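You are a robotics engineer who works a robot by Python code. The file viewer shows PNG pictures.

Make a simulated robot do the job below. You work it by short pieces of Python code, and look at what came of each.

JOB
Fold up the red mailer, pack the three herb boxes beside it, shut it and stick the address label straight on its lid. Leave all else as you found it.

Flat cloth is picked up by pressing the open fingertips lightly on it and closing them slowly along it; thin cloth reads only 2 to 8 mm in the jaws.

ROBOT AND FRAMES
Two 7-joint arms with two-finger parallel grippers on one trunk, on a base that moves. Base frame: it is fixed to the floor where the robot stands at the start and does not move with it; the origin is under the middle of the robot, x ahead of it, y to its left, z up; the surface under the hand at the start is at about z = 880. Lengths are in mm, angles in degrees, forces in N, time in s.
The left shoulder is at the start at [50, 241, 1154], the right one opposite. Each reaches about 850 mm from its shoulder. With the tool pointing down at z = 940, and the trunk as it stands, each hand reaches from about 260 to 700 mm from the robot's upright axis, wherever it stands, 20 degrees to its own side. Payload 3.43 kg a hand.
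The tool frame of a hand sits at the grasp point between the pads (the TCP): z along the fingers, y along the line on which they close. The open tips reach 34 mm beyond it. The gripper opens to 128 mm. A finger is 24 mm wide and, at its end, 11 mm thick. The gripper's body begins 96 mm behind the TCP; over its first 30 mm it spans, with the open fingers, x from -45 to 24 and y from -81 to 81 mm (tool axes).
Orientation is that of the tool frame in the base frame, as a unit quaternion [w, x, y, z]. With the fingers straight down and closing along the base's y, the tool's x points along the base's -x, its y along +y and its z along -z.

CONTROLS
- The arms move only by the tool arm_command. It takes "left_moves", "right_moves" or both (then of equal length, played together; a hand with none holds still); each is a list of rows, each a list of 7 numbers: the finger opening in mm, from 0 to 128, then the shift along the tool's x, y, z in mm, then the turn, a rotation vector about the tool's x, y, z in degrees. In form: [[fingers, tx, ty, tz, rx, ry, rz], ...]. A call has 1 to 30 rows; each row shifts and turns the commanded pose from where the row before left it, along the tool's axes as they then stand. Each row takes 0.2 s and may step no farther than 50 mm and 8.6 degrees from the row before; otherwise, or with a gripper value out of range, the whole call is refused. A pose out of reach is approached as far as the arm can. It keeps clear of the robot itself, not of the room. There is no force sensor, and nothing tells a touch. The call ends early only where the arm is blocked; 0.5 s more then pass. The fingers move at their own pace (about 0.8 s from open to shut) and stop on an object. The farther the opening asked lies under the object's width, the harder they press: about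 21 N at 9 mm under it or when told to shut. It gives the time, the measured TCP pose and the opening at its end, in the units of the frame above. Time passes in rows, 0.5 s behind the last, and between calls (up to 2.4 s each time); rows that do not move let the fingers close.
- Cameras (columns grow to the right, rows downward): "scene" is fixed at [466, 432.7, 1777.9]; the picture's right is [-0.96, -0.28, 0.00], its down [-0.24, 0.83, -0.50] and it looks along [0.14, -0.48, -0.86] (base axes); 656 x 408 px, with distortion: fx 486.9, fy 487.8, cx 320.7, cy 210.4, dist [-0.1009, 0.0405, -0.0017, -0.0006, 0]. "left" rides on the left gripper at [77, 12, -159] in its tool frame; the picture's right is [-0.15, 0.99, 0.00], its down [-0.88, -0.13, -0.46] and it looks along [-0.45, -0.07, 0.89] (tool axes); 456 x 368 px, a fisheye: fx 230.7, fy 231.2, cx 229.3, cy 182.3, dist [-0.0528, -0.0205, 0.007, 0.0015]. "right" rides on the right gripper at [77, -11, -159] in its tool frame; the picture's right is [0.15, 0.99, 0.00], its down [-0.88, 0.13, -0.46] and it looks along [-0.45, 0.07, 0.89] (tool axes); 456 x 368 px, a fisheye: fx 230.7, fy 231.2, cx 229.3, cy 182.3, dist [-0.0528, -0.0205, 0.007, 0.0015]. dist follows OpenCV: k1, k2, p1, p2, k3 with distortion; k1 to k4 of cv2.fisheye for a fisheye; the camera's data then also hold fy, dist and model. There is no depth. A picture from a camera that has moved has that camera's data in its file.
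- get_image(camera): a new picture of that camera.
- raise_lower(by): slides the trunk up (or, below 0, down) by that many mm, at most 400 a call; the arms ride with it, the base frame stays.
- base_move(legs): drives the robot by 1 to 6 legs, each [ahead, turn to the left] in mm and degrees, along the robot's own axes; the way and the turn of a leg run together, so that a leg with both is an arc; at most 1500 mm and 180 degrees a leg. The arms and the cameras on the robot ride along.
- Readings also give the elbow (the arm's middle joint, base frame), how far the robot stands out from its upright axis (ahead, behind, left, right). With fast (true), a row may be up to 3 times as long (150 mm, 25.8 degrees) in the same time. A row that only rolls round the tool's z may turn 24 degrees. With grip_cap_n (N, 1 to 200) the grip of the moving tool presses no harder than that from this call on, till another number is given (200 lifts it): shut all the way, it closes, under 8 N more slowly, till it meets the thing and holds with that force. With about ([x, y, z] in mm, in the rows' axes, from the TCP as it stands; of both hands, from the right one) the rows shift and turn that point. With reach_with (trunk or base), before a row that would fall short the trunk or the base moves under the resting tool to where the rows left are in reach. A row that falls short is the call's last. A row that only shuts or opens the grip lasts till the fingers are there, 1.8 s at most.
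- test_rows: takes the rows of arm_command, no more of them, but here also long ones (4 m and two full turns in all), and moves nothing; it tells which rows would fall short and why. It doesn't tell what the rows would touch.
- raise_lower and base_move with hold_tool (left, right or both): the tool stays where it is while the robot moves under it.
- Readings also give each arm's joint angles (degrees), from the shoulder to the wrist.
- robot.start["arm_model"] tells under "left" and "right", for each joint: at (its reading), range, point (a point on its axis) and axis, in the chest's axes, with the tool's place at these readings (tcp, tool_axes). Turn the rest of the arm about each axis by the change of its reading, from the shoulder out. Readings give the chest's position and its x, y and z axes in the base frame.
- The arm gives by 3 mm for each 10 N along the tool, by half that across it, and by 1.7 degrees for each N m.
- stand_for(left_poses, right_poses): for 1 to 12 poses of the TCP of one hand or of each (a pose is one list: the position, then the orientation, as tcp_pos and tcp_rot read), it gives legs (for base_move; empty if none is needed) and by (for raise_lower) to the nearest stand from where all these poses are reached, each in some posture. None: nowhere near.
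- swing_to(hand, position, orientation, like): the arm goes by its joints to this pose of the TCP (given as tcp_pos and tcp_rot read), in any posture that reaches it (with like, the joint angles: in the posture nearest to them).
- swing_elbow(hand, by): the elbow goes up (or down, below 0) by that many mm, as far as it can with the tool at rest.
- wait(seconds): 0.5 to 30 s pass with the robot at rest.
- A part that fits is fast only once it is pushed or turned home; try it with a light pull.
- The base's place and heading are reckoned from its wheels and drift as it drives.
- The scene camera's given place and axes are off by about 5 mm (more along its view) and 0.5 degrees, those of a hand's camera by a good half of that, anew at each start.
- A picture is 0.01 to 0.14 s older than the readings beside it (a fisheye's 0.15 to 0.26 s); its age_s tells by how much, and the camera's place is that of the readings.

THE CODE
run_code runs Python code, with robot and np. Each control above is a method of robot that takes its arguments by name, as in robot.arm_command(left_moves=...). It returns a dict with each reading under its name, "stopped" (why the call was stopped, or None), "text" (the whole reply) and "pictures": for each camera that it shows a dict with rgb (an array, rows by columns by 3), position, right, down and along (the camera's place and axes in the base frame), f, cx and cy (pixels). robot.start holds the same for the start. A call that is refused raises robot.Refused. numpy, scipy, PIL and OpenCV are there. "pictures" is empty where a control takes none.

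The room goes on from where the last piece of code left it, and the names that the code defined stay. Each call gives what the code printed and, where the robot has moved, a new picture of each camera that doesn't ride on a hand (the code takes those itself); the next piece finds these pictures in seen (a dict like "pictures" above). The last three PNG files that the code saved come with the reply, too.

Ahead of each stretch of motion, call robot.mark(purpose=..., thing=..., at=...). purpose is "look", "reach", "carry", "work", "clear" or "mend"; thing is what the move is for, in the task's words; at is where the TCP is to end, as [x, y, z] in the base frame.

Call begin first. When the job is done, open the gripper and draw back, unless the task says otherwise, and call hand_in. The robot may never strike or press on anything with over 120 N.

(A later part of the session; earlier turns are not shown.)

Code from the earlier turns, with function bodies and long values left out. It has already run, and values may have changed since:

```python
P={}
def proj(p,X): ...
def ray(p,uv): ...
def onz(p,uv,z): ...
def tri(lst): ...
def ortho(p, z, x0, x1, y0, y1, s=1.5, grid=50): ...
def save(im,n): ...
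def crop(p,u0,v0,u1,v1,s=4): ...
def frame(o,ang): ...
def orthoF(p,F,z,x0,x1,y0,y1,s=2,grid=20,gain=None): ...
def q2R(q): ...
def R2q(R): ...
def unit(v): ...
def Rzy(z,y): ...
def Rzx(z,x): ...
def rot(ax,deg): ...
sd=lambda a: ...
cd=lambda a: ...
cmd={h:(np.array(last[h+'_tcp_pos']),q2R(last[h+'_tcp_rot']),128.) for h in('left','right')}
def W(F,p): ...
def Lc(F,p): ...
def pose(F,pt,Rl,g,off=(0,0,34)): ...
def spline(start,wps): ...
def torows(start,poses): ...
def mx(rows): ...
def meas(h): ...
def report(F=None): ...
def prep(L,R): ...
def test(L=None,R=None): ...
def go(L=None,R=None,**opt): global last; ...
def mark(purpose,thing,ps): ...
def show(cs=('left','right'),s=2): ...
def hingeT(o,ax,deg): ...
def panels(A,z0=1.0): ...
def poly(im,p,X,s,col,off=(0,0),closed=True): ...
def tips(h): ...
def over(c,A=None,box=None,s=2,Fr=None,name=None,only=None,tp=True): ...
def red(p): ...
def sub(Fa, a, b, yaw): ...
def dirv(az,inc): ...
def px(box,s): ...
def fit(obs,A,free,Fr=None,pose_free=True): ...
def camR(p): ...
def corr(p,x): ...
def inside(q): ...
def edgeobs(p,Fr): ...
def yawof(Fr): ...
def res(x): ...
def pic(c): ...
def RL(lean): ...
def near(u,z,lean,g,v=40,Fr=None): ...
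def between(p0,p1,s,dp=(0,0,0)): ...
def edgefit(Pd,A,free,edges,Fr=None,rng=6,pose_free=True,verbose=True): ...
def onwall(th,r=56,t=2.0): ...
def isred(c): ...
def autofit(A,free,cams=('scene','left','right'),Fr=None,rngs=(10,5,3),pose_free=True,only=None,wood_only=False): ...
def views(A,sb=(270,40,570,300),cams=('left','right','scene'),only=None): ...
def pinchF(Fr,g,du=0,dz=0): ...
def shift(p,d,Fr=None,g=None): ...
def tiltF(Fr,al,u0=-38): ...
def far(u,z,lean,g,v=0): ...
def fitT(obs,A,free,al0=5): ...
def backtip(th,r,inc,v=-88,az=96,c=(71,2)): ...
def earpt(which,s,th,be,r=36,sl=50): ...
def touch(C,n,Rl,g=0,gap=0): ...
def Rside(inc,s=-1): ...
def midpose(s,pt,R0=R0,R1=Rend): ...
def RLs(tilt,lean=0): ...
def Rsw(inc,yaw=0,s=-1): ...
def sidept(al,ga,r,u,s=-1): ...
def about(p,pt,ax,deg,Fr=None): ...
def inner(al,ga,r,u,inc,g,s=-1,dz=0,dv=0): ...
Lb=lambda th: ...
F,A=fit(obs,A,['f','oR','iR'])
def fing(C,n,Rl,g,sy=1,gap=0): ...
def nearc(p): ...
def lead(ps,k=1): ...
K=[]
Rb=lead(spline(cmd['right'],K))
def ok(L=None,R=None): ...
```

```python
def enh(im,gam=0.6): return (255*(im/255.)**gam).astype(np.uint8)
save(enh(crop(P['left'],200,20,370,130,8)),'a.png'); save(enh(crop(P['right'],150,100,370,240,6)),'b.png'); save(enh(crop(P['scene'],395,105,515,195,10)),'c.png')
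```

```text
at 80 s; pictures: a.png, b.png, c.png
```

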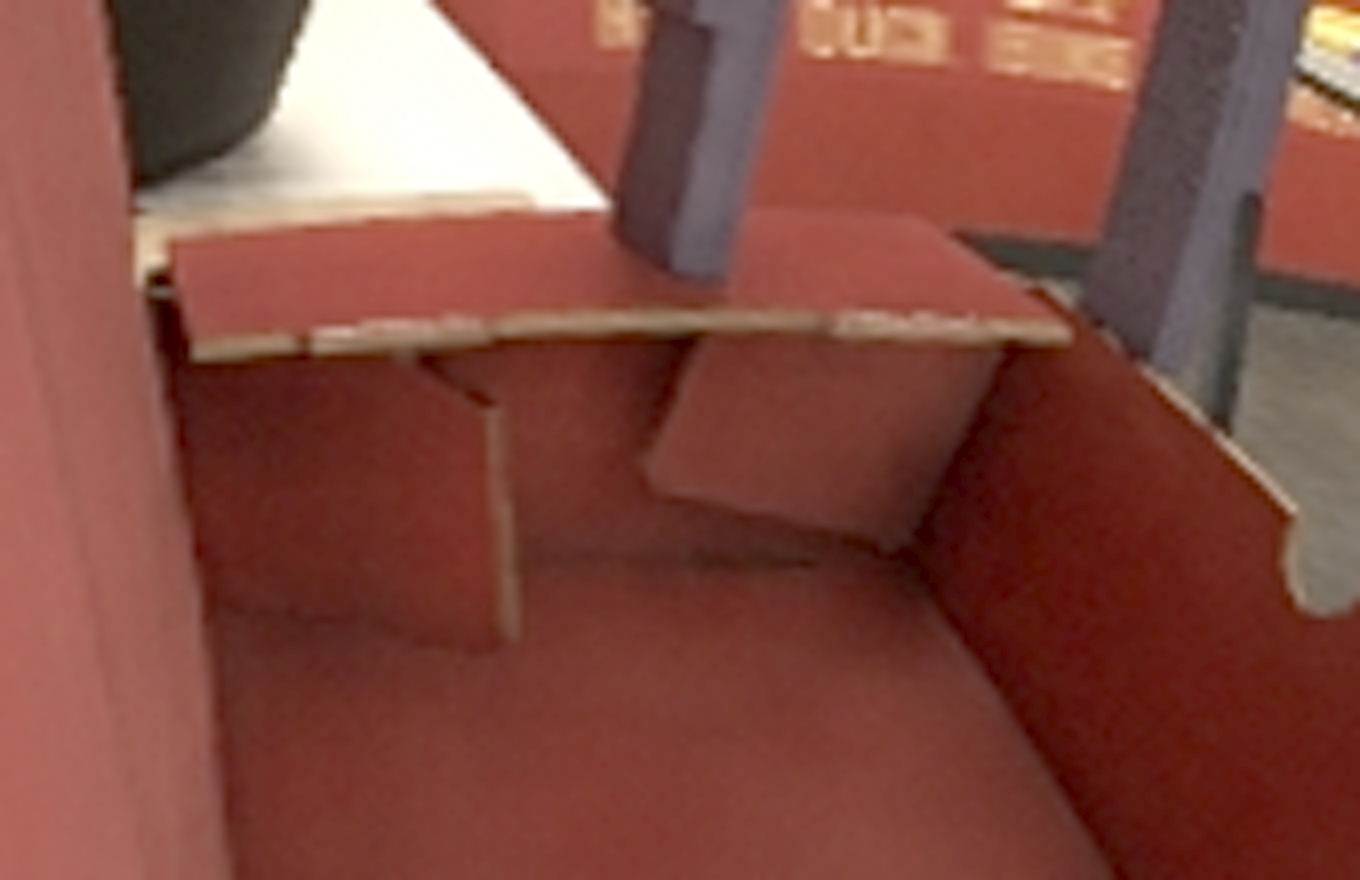

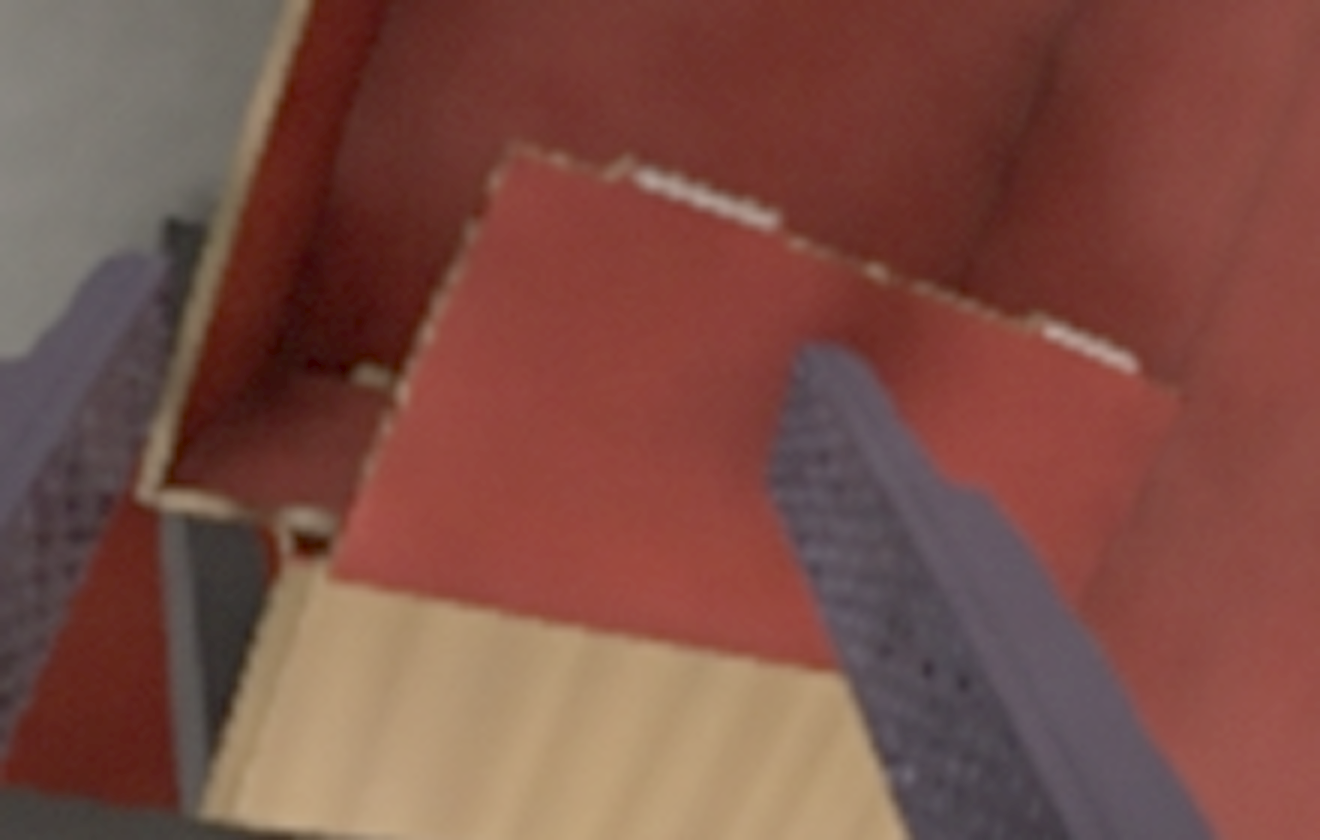

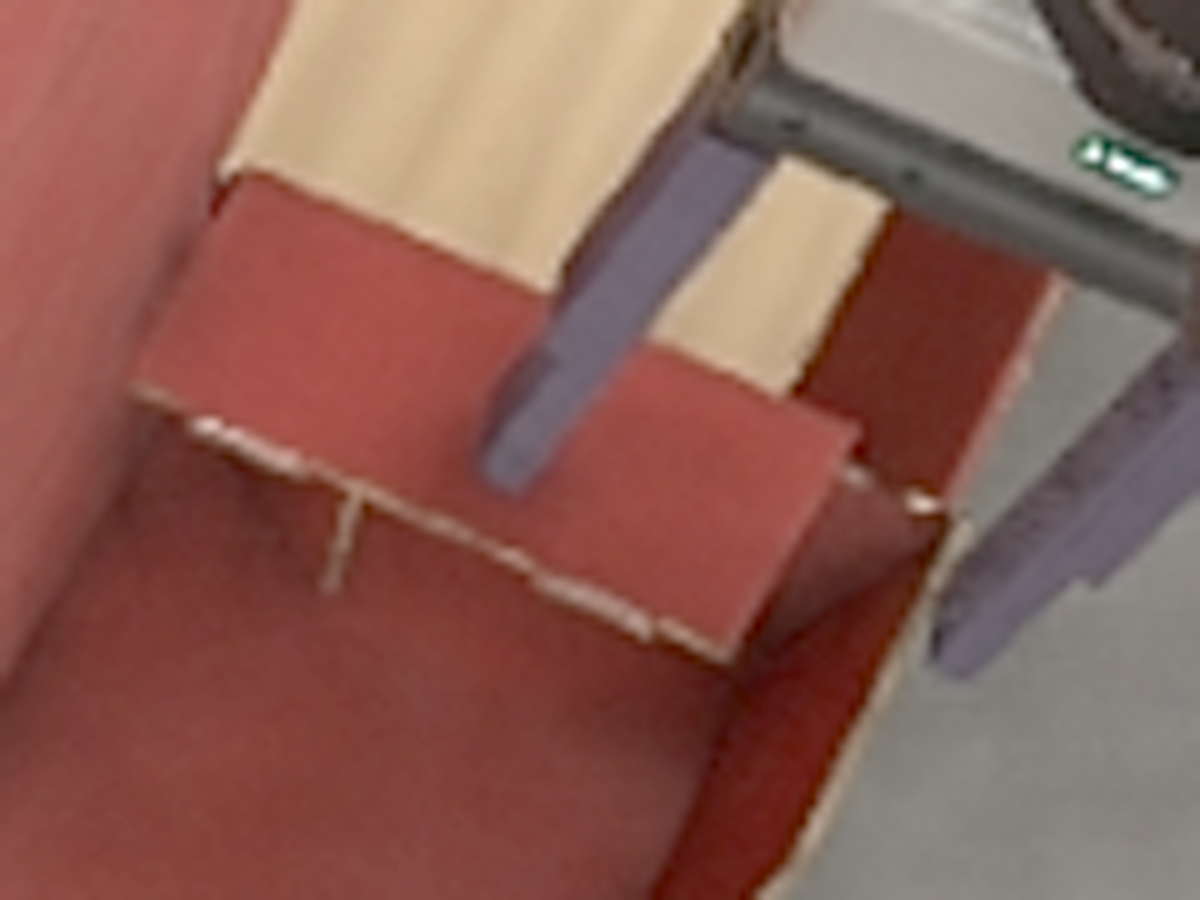

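```python
l=px((200,20),8); r=px((150,100),6); s_=px((395,105),10); a=px((300,20),4); b=px((0,0),3)
print('inner front tip',[Lc(F,tri([(P['left'],l(1070,330)),(P['right'],r(517,150)),(P['scene'],s_(728,660))])[0])])
print('inner back tip',[Lc(F,tri([(P['left'],l(192,350)),(P['right'],r(1178,392)),(P['scene'],s_(130,385))])[0])])
print('roll front',[Lc(F,tri([(P['left'],l(915,218)),(P['right'],r(330,578)),(P['scene'],s_(858,428))])[0])])
print('front corner',[Lc(F,tri([(P['right'],r(148,492)),(P['scene'],s_(950,512))])[0])])
obs=[('scene','front',1,s_(950,512)),('scene','iR',1,s_(728,660)),('scene','iR',2,s_(130,385)),('scene','iL',1,a(386,1163)),('scene','iL',2,a(142,1022)),('scene','ebR',1,s_(330,592)),
('right','front',1,r(148,492)),('right','iR',1,r(517,150)),('right','iR',2,r(1178,392)),('right','iR',0,r(330,578)),('left','iR',1,l(1070,330)),('left','iR',2,l(192,350)),('left','iR',0,l(915,218)),('left','iR',3,l(170,243)),('left','slot-1L',1,b(1085,612)),('left','base',0,l(905,555)),('left','ebR',1,l(512,640)),('left','ebR',2,l(493,402)),('left','efR',1,l(645,480))]
Fn,B=fit(obs,{**A,'f':70,'iR':90,'ebR':120},['f','oR','iR','ebR','efR','b'])
print(panels(B)['efR'],panels(B)['iR'])
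print([Lc(Fn,X).mean(0) for X in tips('right')])
over('left',B,s=8,box=(200,20,370,130),name='a.png',Fr=Fn); over('right',B,s=6,box=(150,100,370,240),name='b.png',Fr=Fn)
```

```text
inner front tip [array([-55.7, -39.6,  86.1])]
inner back tip [array([ 79.6, -34.9,  85.8])]
roll front [array([ -55.4, -112.5,   81.1])]
front corner [array([ -81.6, -112.3,   70.9])]
T [  44.3 -165.9    0. ] yaw 0.3 {'f': 72.6, 'oR': 88.8, 'iR': 87.0, 'ebR': 126.0, 'efR': 104.8, 'b': 87.1} res [3.4 1.6 1.2 2.1 6.  3.4 2.1 4.1 0.9 3.7 0.9 2.4 1.5 3.  4.5 2.7 1.3 1.7 4.7]
[[ -75.9 -112.5    3.9]
 [ -10.   -94.2   24.6]
 [ -26.1  -94.2   76.1]
 [ -51.9 -100.4   80.6]
 [ -96.6 -112.5   69.7]] [[ -71.  -112.5   80.4]
 [ -69.   -39.7   85.7]
 [  69.   -39.7   85.7]
 [  71.  -112.5   80.4]]
[array([ -7.9, -66.1,  85.9]), array([-106.3,  -87.2,   64. ])]
at 80 s; pictures: a.png, b.png
```

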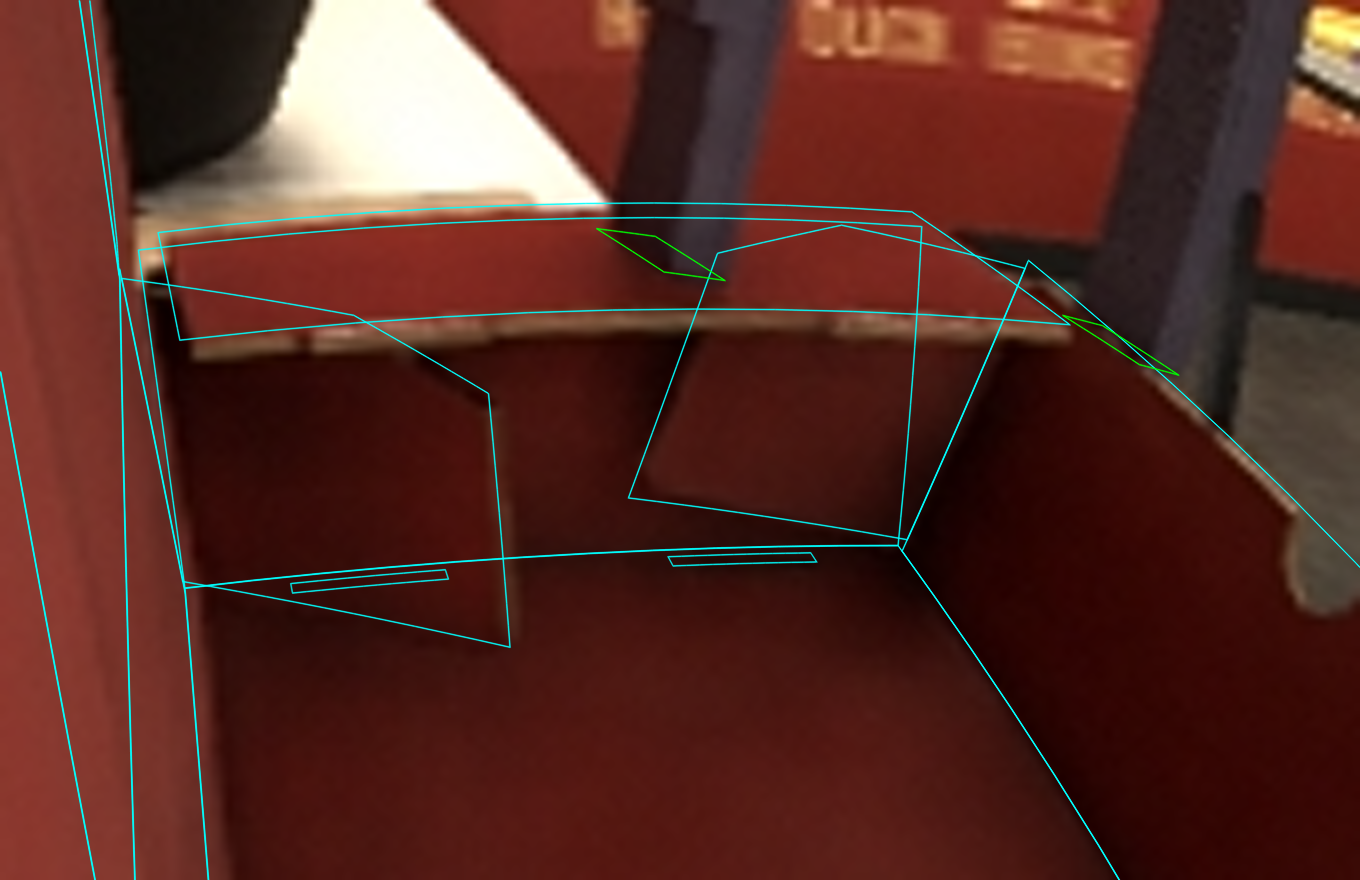

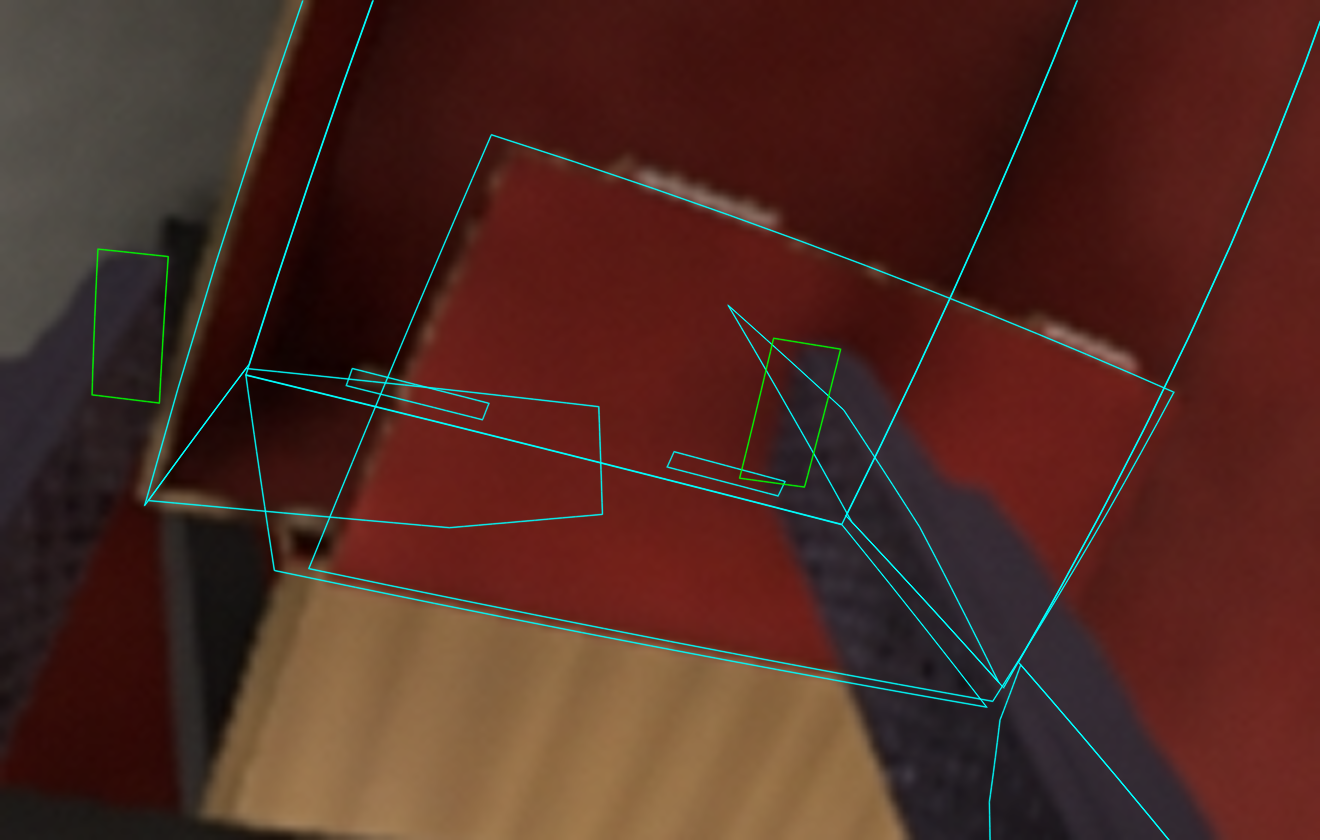

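```python
F=Fn; A=B
def fart(pt,inc,yaw,g): return pose(F,pt,Rsw(inc,yaw),g,(0,g/2+5.5,34))
K=[(fart([4,-71,93],76,80,104),4),(fart([22,-73,93],75,85,99),5)]
for k in K: print(nearc(k[0]))
Rb=lead(spline(cmd['right'],K))
if ok(None,Rb):
    mark('mend','red mailer',Rb); go(None,Rb); report(F); pic('right'); pic('scene'); pic('left')
    A.update(oR=90,iR=74,f=86,efR=90,ebR=90)
    over('left',A,s=8,box=(200,20,370,130),name='a.png'); over('right',A,s=4,box=(100,40,400,260),name='b.png'); over('scene',A,s=5,box=(340,70,540,320),name='c.png')
```

```text
[array([-102.7,  -77.6,   66.5]), array([ -98.5, -101.3,   66.5])]
[array([-79.6, -69.8,  66. ]), array([-77.5, -93.8,  66. ])]
9 {'right_moves': (np.float64(5.8), np.float64(1.7))} every row is in reach
left tip [72.3 64.7 32.1] err [ 0.8 -0.1  1. ] rot err [-0.1 -0.   0.3] g 2.6 q [57.9, 9.8, -53.4, 60.3, -70.7, 73.7, -72.2] elb [314.8, 280.0, 1004.4]
right tip [-32.4 -76.4  78. ] err [-1.4  1.1 -0.7] rot err [0.1 0.1 0.1] g 99.7 q [126.4, 62.1, -114.2, 138.8, -87.6, 81.5, -6.9] elb [184.3, -504.3, 1246.0]
t 84.0 stopped None chest [0.2, -0.4, 1158.9]
at 84 s; pictures: scene, a.png, b.png, c.png
```

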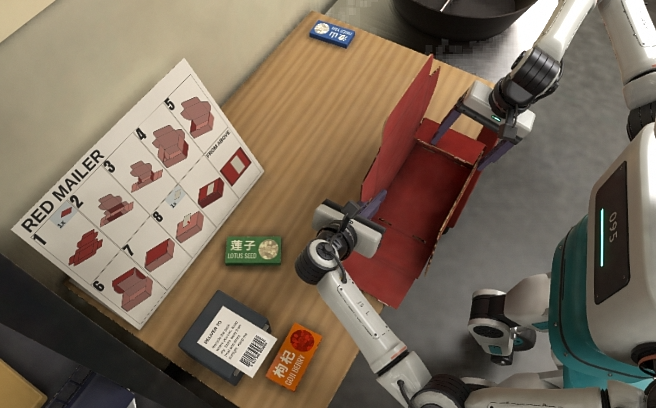

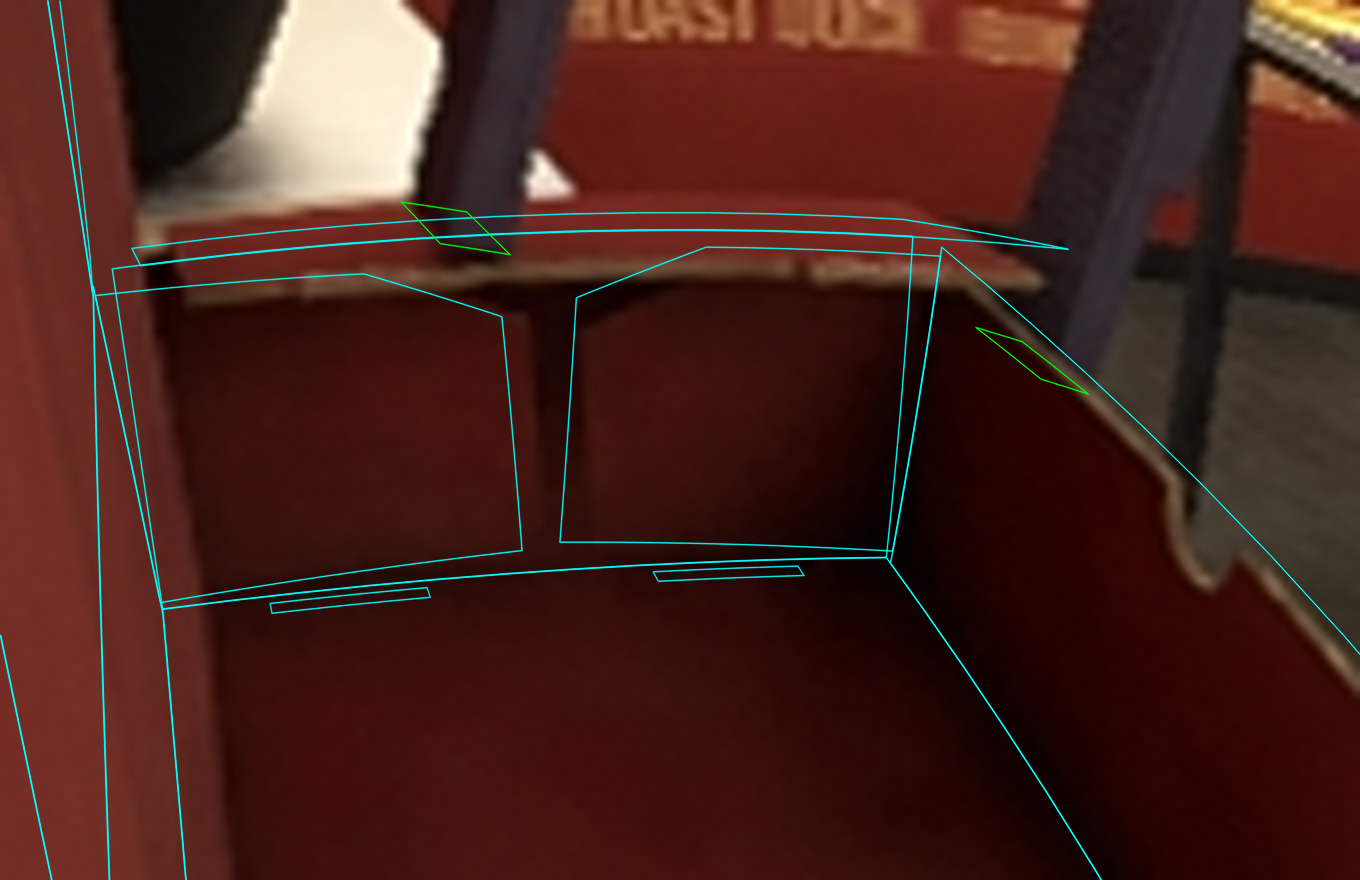

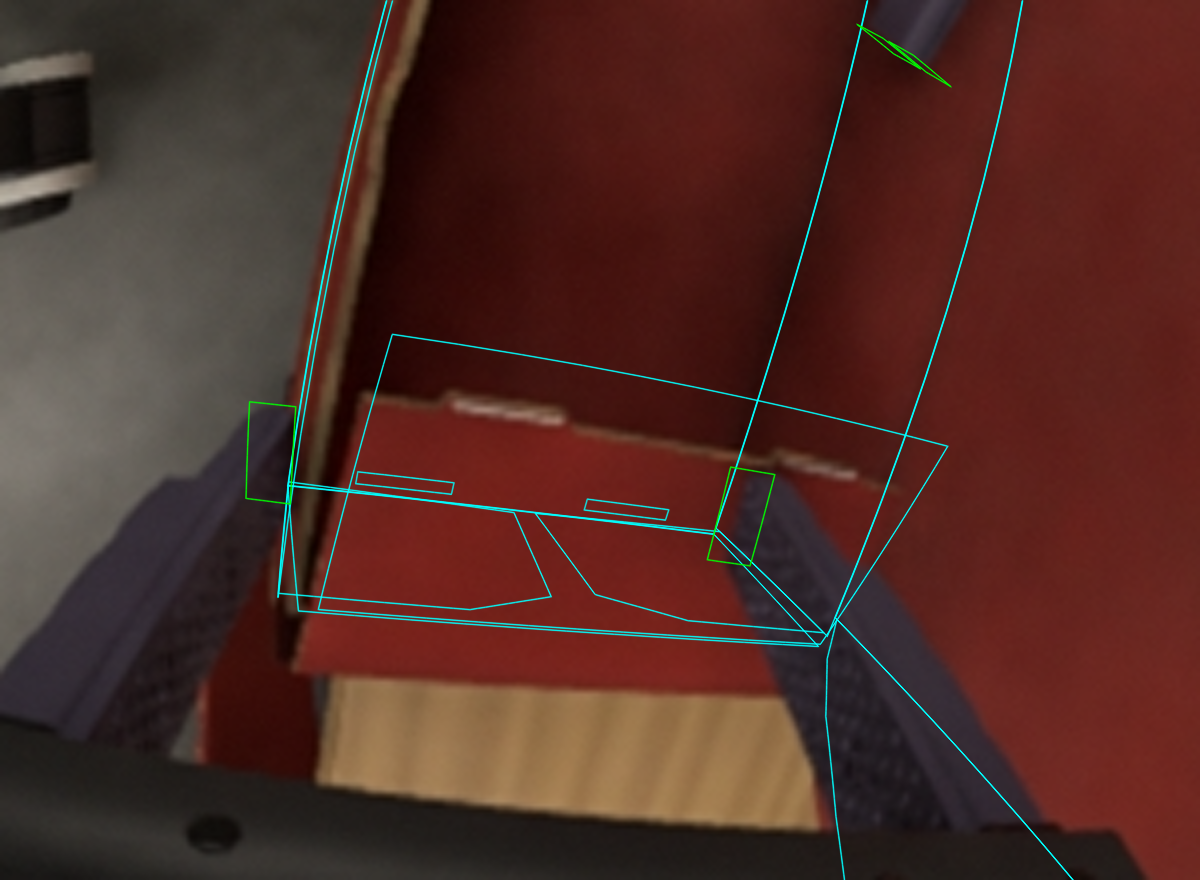

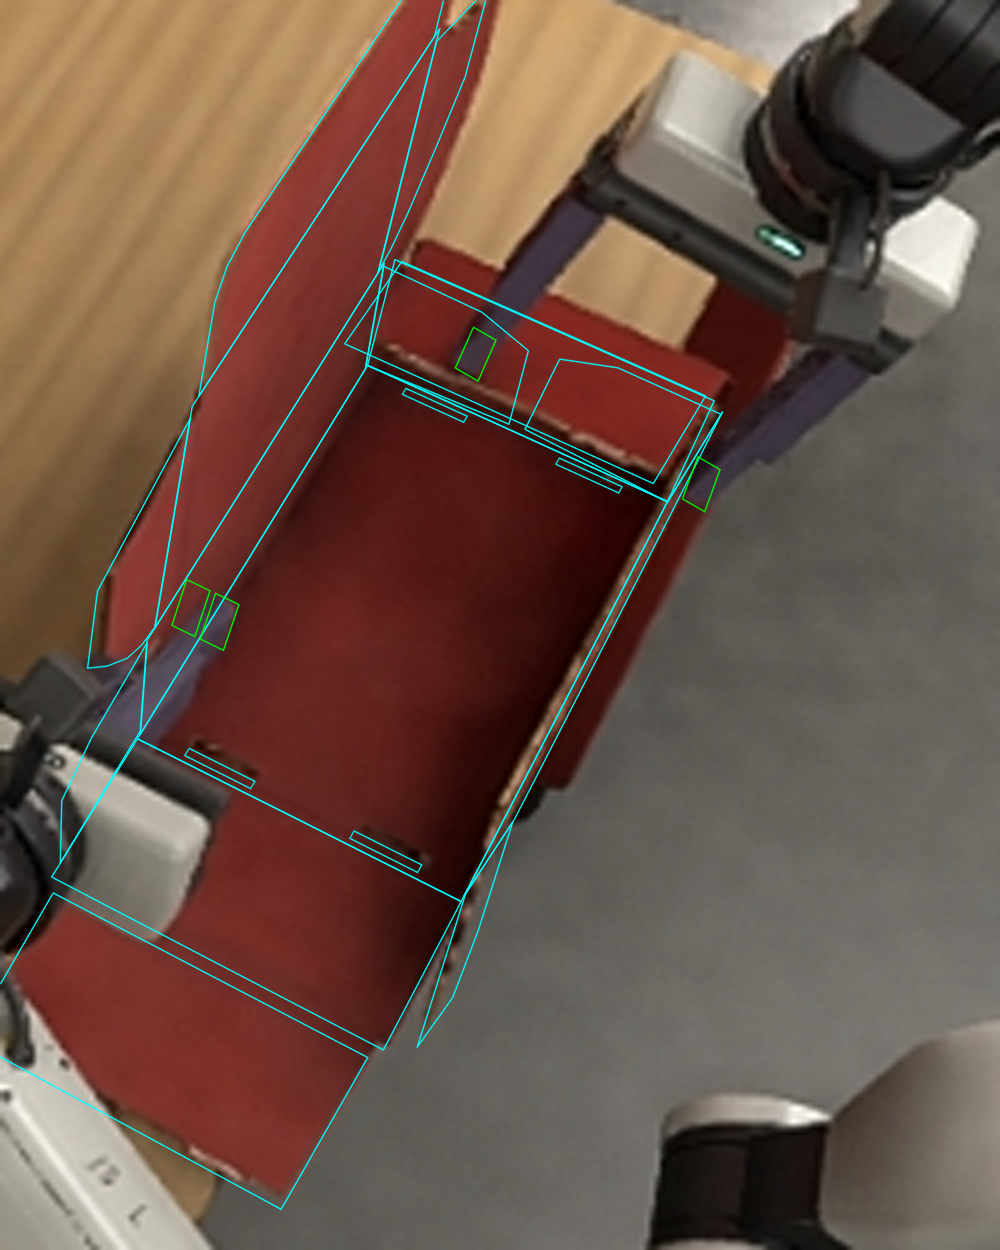

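```python
l=px((200,20),8); r=px((100,40),4); s_=px((340,70),5)
obs=[('scene','iR',1,s_(668,480)),('scene','iR',2,s_(372,345)),('scene','iR',0,s_(728,375)),('scene','iR',3,s_(422,241)),('scene','iL',1,s_(283,1203)),('scene','slot1L',1,s_(197,742)),('scene','slot-1L',1,s_(428,858)),
('right','iR',1,r(365,398)),('right','iR',2,r(905,490)),('right','iR',0,r(298,668)),('left','iR',1,l(1042,283)),('left','iR',2,l(187,300)),('left','iR',0,l(905,205)),('left','iR',3,l(165,232)),('left','ebR',1,l(535,548)),('left','efR',1,l(590,545)),('left','efR',2,l(580,330)),('left','ebR',2,l(525,318))]
F,A=fit(obs,{**A,'f':90,'oR':80},['f','oR','iR','ebR','efR','b'])
print(panels(A)['iR']); print([Lc(F,X).mean(0) for X in tips('right')]); report(F)
over('left',A,s=8,box=(200,20,370,130),name='a.png'); over('right',A,s=4,box=(100,40,400,260),name='b.png')
```

```text
T [  41.2 -169.7    0. ] yaw -0.4 {'f': 89.6, 'oR': 80.0, 'iR': 91.9, 'ebR': 88.2, 'efR': 93.6, 'b': 89.2} res [0.9 4.6 0.3 2.2 0.4 0.1 1.1 3.5 4.  2.2 0.6 2.4 2.9 2.6 0.8 3.8 2.1 1. ]
[[ -71.  -124.5   79.7]
 [ -69.   -52.2   90. ]
 [  69.   -52.2   90. ]
 [  71.  -124.5   79.7]]
[array([ 24.8, -67.7,  92.3]), array([-81.6, -78.4,  63.8])]
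left tip [74.6 69.2 32.1] err [ 0.8 -0.1  1. ] rot err [-0.1 -0.   0.3] g 2.6 q [57.9, 9.8, -53.4, 60.3, -70.7, 73.7, -72.2] elb [314.8, 280.0, 1004.4]
right tip [-28.4 -73.1  78. ] err [-1.4  1.1 -0.7] rot err [0.1 0.1 0.1] g 99.7 q [126.4, 62.1, -114.2, 138.8, -87.6, 81.5, -6.9] elb [184.3, -504.3, 1246.0]
t 84.0 stopped None chest [0.2, -0.4, 1158.9]
at 84 s; pictures: a.png, b.png
```

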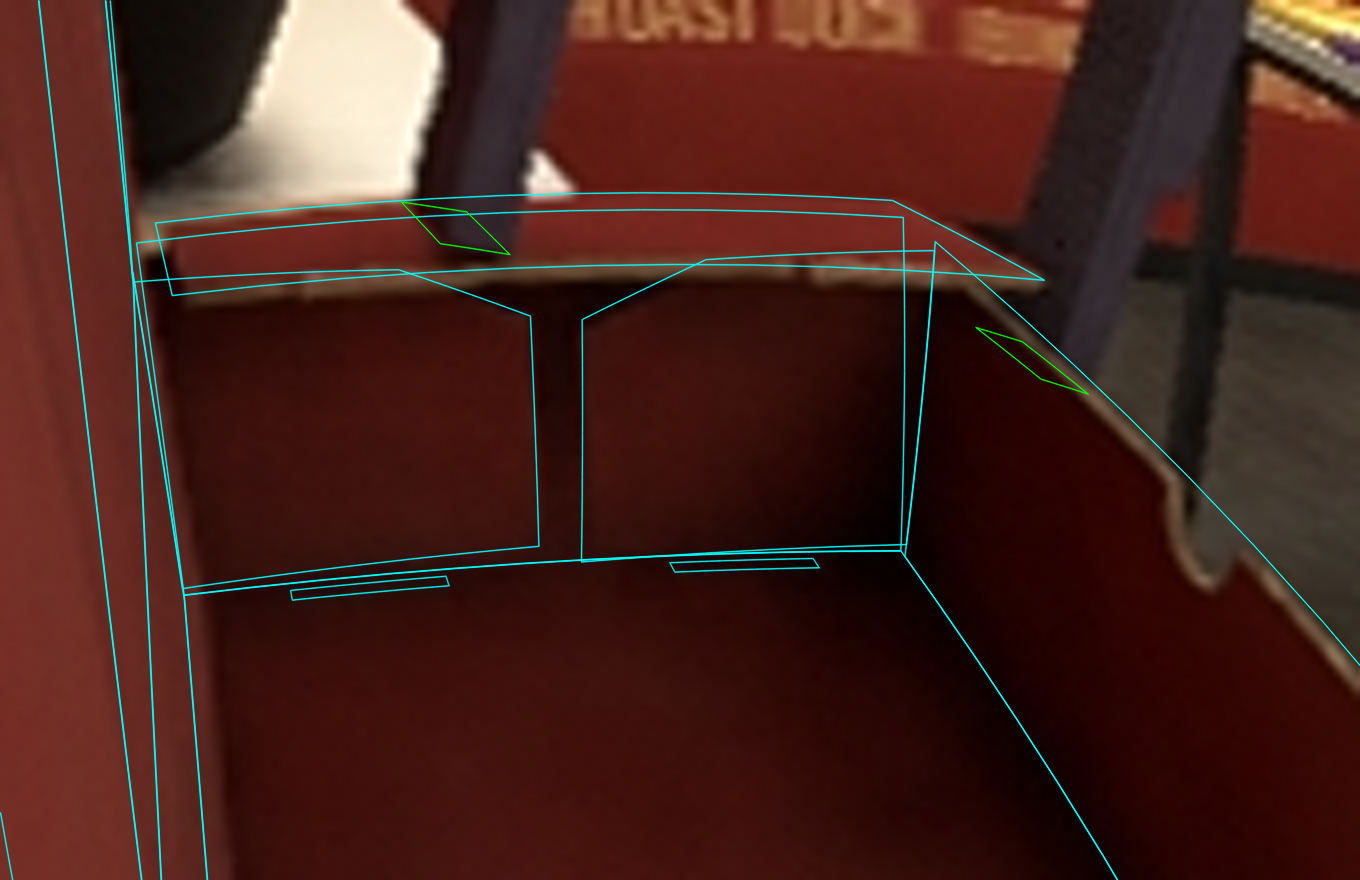

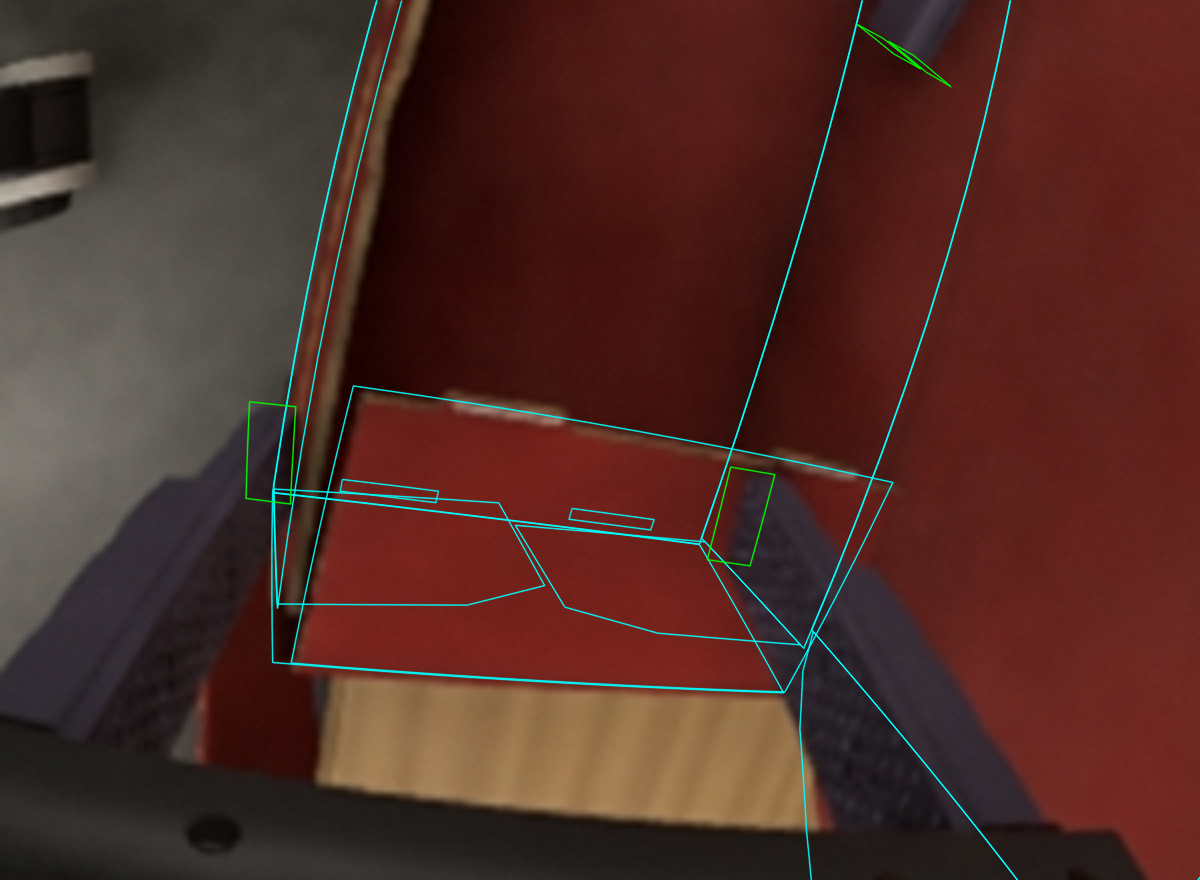

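```python
K=[]
for al,ph,r,u,inc,g,n in((81,185,46,22,80,96,3),(83,215,47,19,88,93,5)):
    K.append((fing(*sidept(al,ph-al,r,u),Rsw(inc,88),g),n)); print(sidept(al,ph-al,r,u)[0],nearc(K[-1][0]))
C,n_=sidept(81,104,46,22)
K[0]=(fart([22,-68,77],80,87,96),3)
Rb=lead(spline(cmd['right'],K))
print([Lc(F,p[0]+p[1]@[0,p[2]/2+5.5,34]) for p in Rb]); print(nearc(cmd['right']),nearc(K[0][0]))
if ok(None,Rb):
    mark('work','red mailer',Rb); go(None,Rb); report(F); pic('right'); pic('scene'); pic('left')
    A.update(oR=83,iR=132,f=89,efR=88,ebR=88)
    over('left',A,s=8,box=(200,20,370,130),name='a.png'); over('right',A,s=4,box=(100,40,400,260),name='b.png'); over('scene',A,s=5,box=(340,70,540,320),name='c.png')
```

```text
[ 22.  -75.7  76.4] [array([-78.3, -67. ,  60.7]), array([-77.5, -91. ,  60.7])]
[ 19.  -78.7  52.2] [array([-79.8, -66.2,  54.4]), array([-79. , -90.2,  54.4])]
[array([ 24.5, -68.7,  89.7]), array([ 22.9, -68.1,  83. ]), array([ 21.6, -68. ,  76.9]), array([ 20.7, -69. ,  72. ]), array([ 20. , -70.7,  66.9]), array([ 19.4, -72.6,  62.3]), array([ 19.1, -74.1,  59.1]), array([ 19. , -74.8,  57.8])]
[array([-75.7, -67. ,  66. ]), array([-73.3, -90.9,  66. ])] [array([-78.4, -61.2,  59.4]), array([-77.2, -85.2,  59.4])]
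8 {'right_moves': (np.float64(4.8), np.float64(2.4))} every row is in reach
left tip [72.4 68.2 32.7] err [-1.5 -1.1  1.6] rot err [-0.1 -0.   0.6] g 2.6 q [57.6, 9.7, -53.5, 60.3, -70.8, 73.5, -72.4] elb [319.9, 278.5, 1005.1]
right tip [-33.1 -72.5  59.6] err [-0.6  3.8  3.6] rot err [ 0.6 -0.8  0.4] g 95.3 q [122.3, 59.4, -116.1, 129.3, -78.9, 80.8, -12.0] elb [200.7, -499.2, 1243.8]
t 86.0 stopped None chest [-0.4, -0.4, 1161.1]
at 86 s; pictures: scene, a.png, b.png, c.png
```

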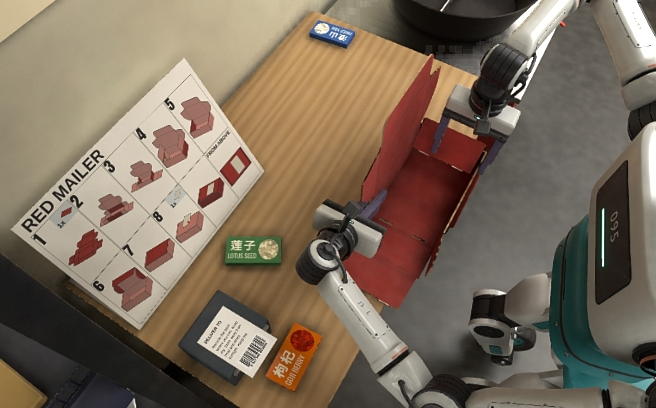

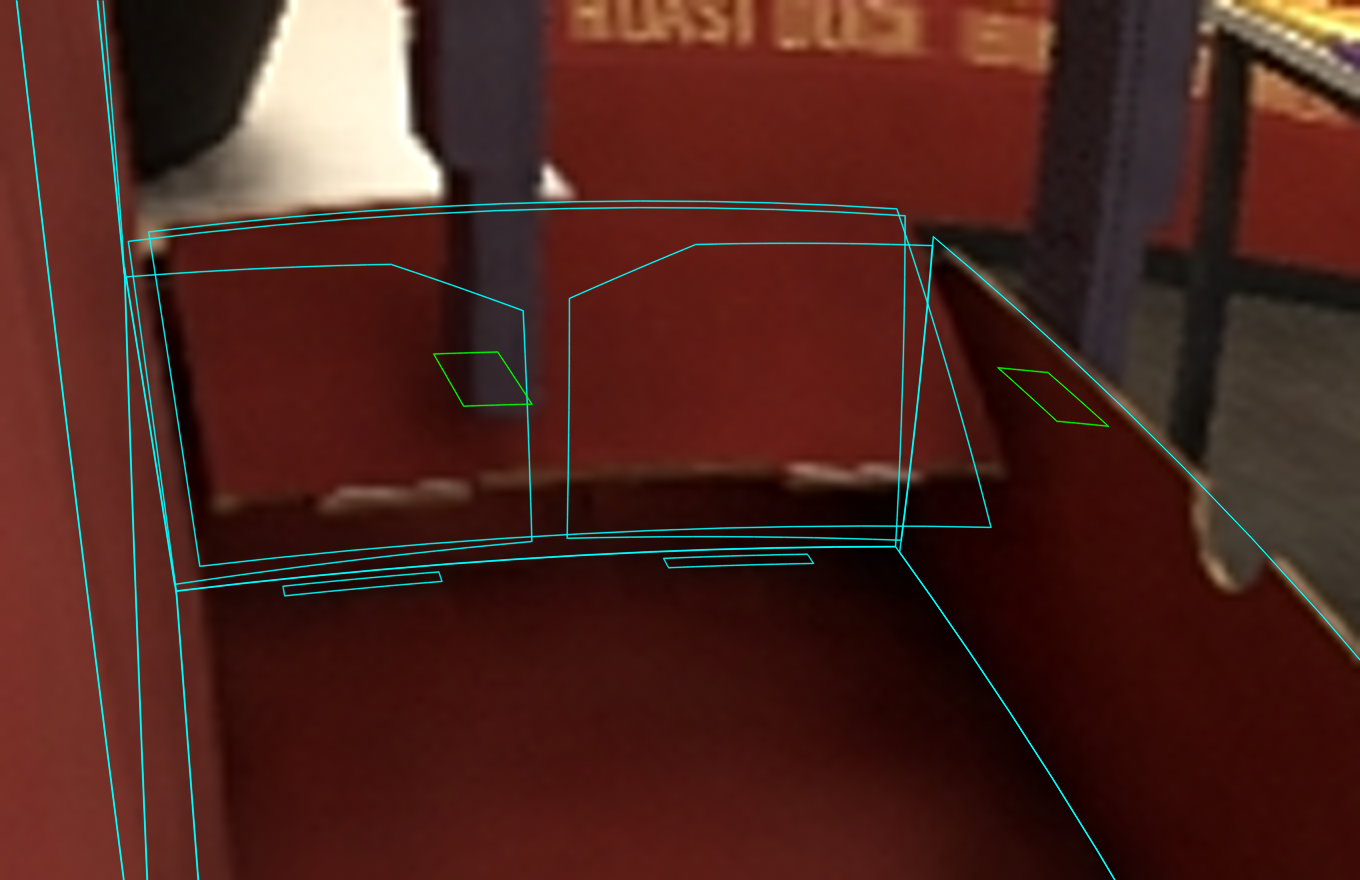

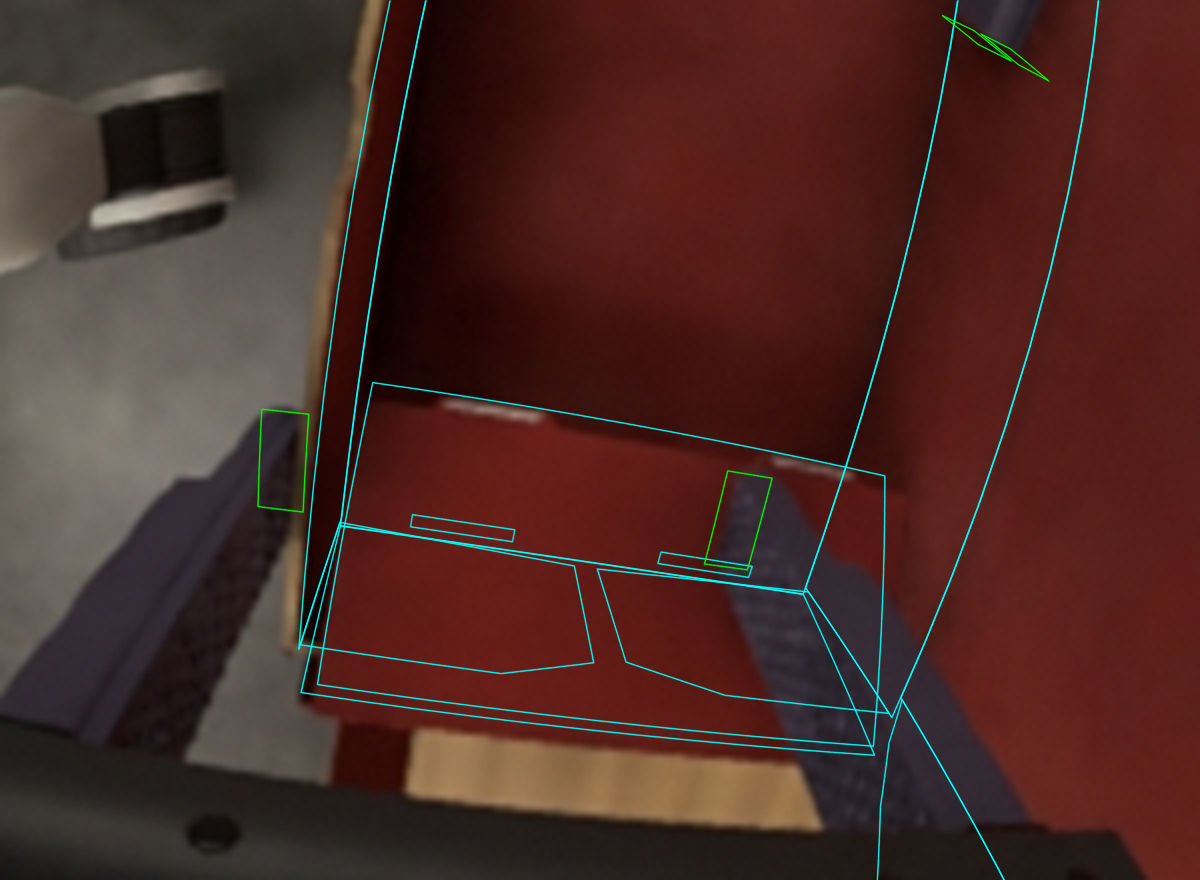

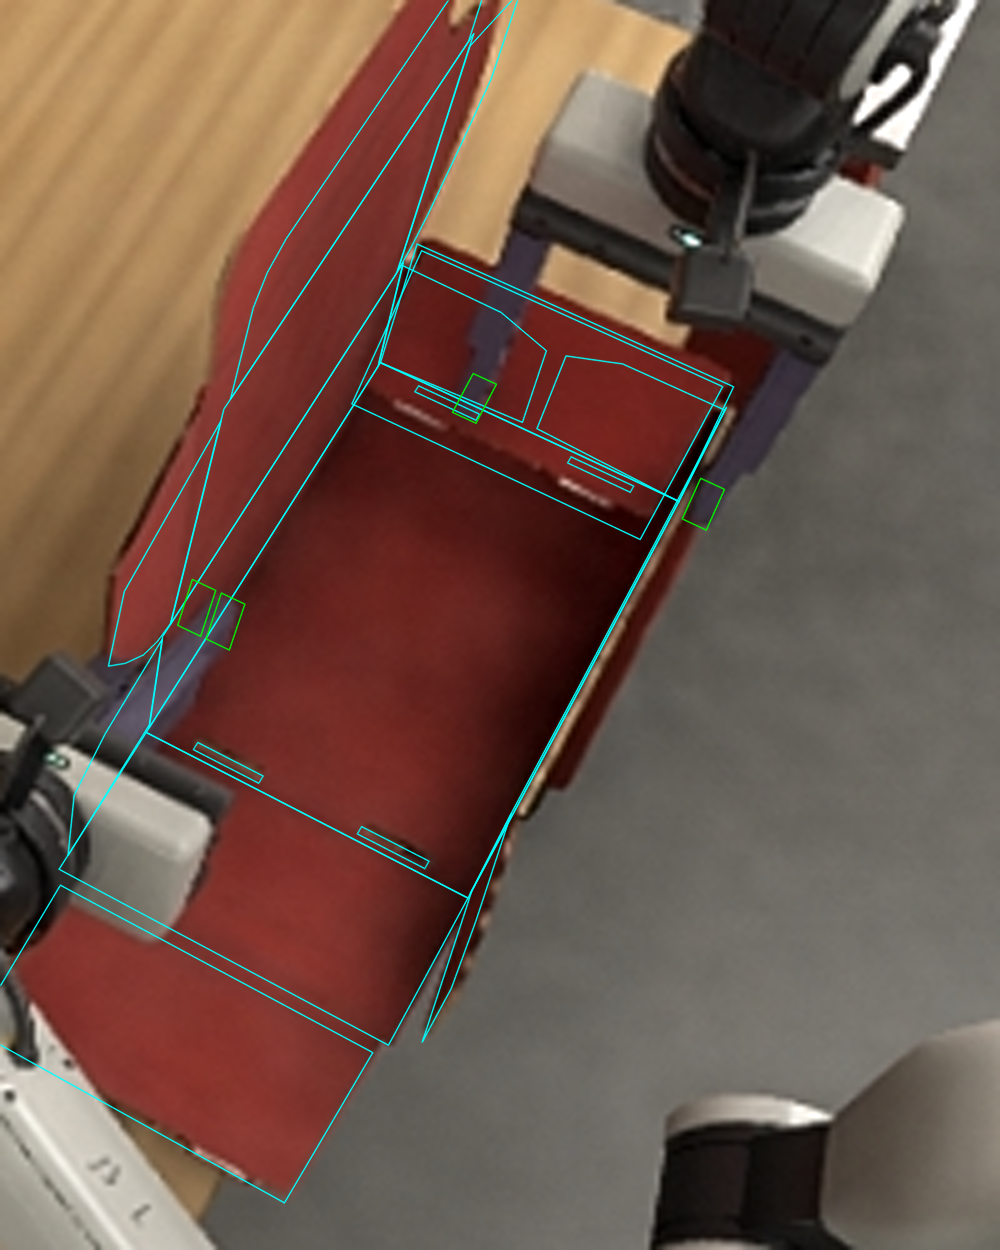

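```python
n_=np.array([0,sd(25),cd(25)])
K=[]
for u,v,yaw,g,n in((15,-81,70,122,4),(9,-80.5,35,114,5),(3,-80,0,68,6)):
    C=np.array([u,v,58.8+(-85-v)*np.tan(np.radians(25))])
    K.append((fing(C,n_,Rsw(89,yaw),g),n)); print(nearc(K[-1][0]))
Rb=lead(spline(cmd['right'],K))
print(np.array([Lc(F,p[0]+p[1]@[0,p[2]/2+5.5,34]) for p in spline(cmd['right'],K)]))
if ok(None,Rb):
    mark('work','red mailer',Rb); go(None,Rb); report(F); pic('right'); pic('scene'); pic('left')
    A.update(oR=80,iR=125,f=87,efR=85,ebR=85)
    over('left',A,s=8,box=(200,20,370,130),name='a.png'); over('right',A,s=4,box=(100,40,400,260),name='b.png'); over('scene',A,s=5,box=(340,70,540,320),name='c.png')
```

```text
[array([-108.9, -111.1,   59.6]), array([-100.7, -133.6,   59.6])]
[array([ -69.4, -169.5,   58.8]), array([ -49.7, -183.3,   58.8])]
[array([  -9. , -152.6,   57.2]), array([  15. , -152.6,   57.2])]
[[ 18.6 -75.9  58.5]
 [ 17.7 -77.7  59.9]
 [ 16.3 -78.8  61.2]
 [ 15.  -78.7  61.8]
 [ 14.6 -78.9  61.7]
 [ 14.2 -79.9  61.6]
 [ 13.4 -80.8  61.4]
 [ 11.7 -80.8  61.1]
 [  9.  -78.6  60.9]
 [  5.7 -75.4  60.5]
 [  3.  -74.1  60. ]
 [  1.5 -74.7  59.5]
 [  1.6 -76.4  59. ]
 [  2.5 -78.3  58.6]
 [  3.  -79.1  58.5]]
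15 {'right_moves': (np.float64(9.7), np.float64(7.7))} every row is in reach
left tip [72.4 68.2 32.7] err [-1.3 -1.1  1.5] rot err [-0.2  0.1  0.1] g 2.6 q [57.9, 9.6, -53.4, 60.0, -70.6, 73.9, -72.4] elb [317.0, 278.7, 1005.3]
right tip [   0.9 -115.4   60.7] err [-2.   2.7  2.9] rot err [0.8 0.1 0.2] g 67.6 q [118.3, 66.8, -112.4, 120.7, -77.9, 86.2, -113.9] elb [174.9, -518.6, 1216.6]
t 89.2 stopped None chest [-0.4, -0.1, 1158.5]
at 89 s; pictures: scene, a.png, b.png, c.png
```

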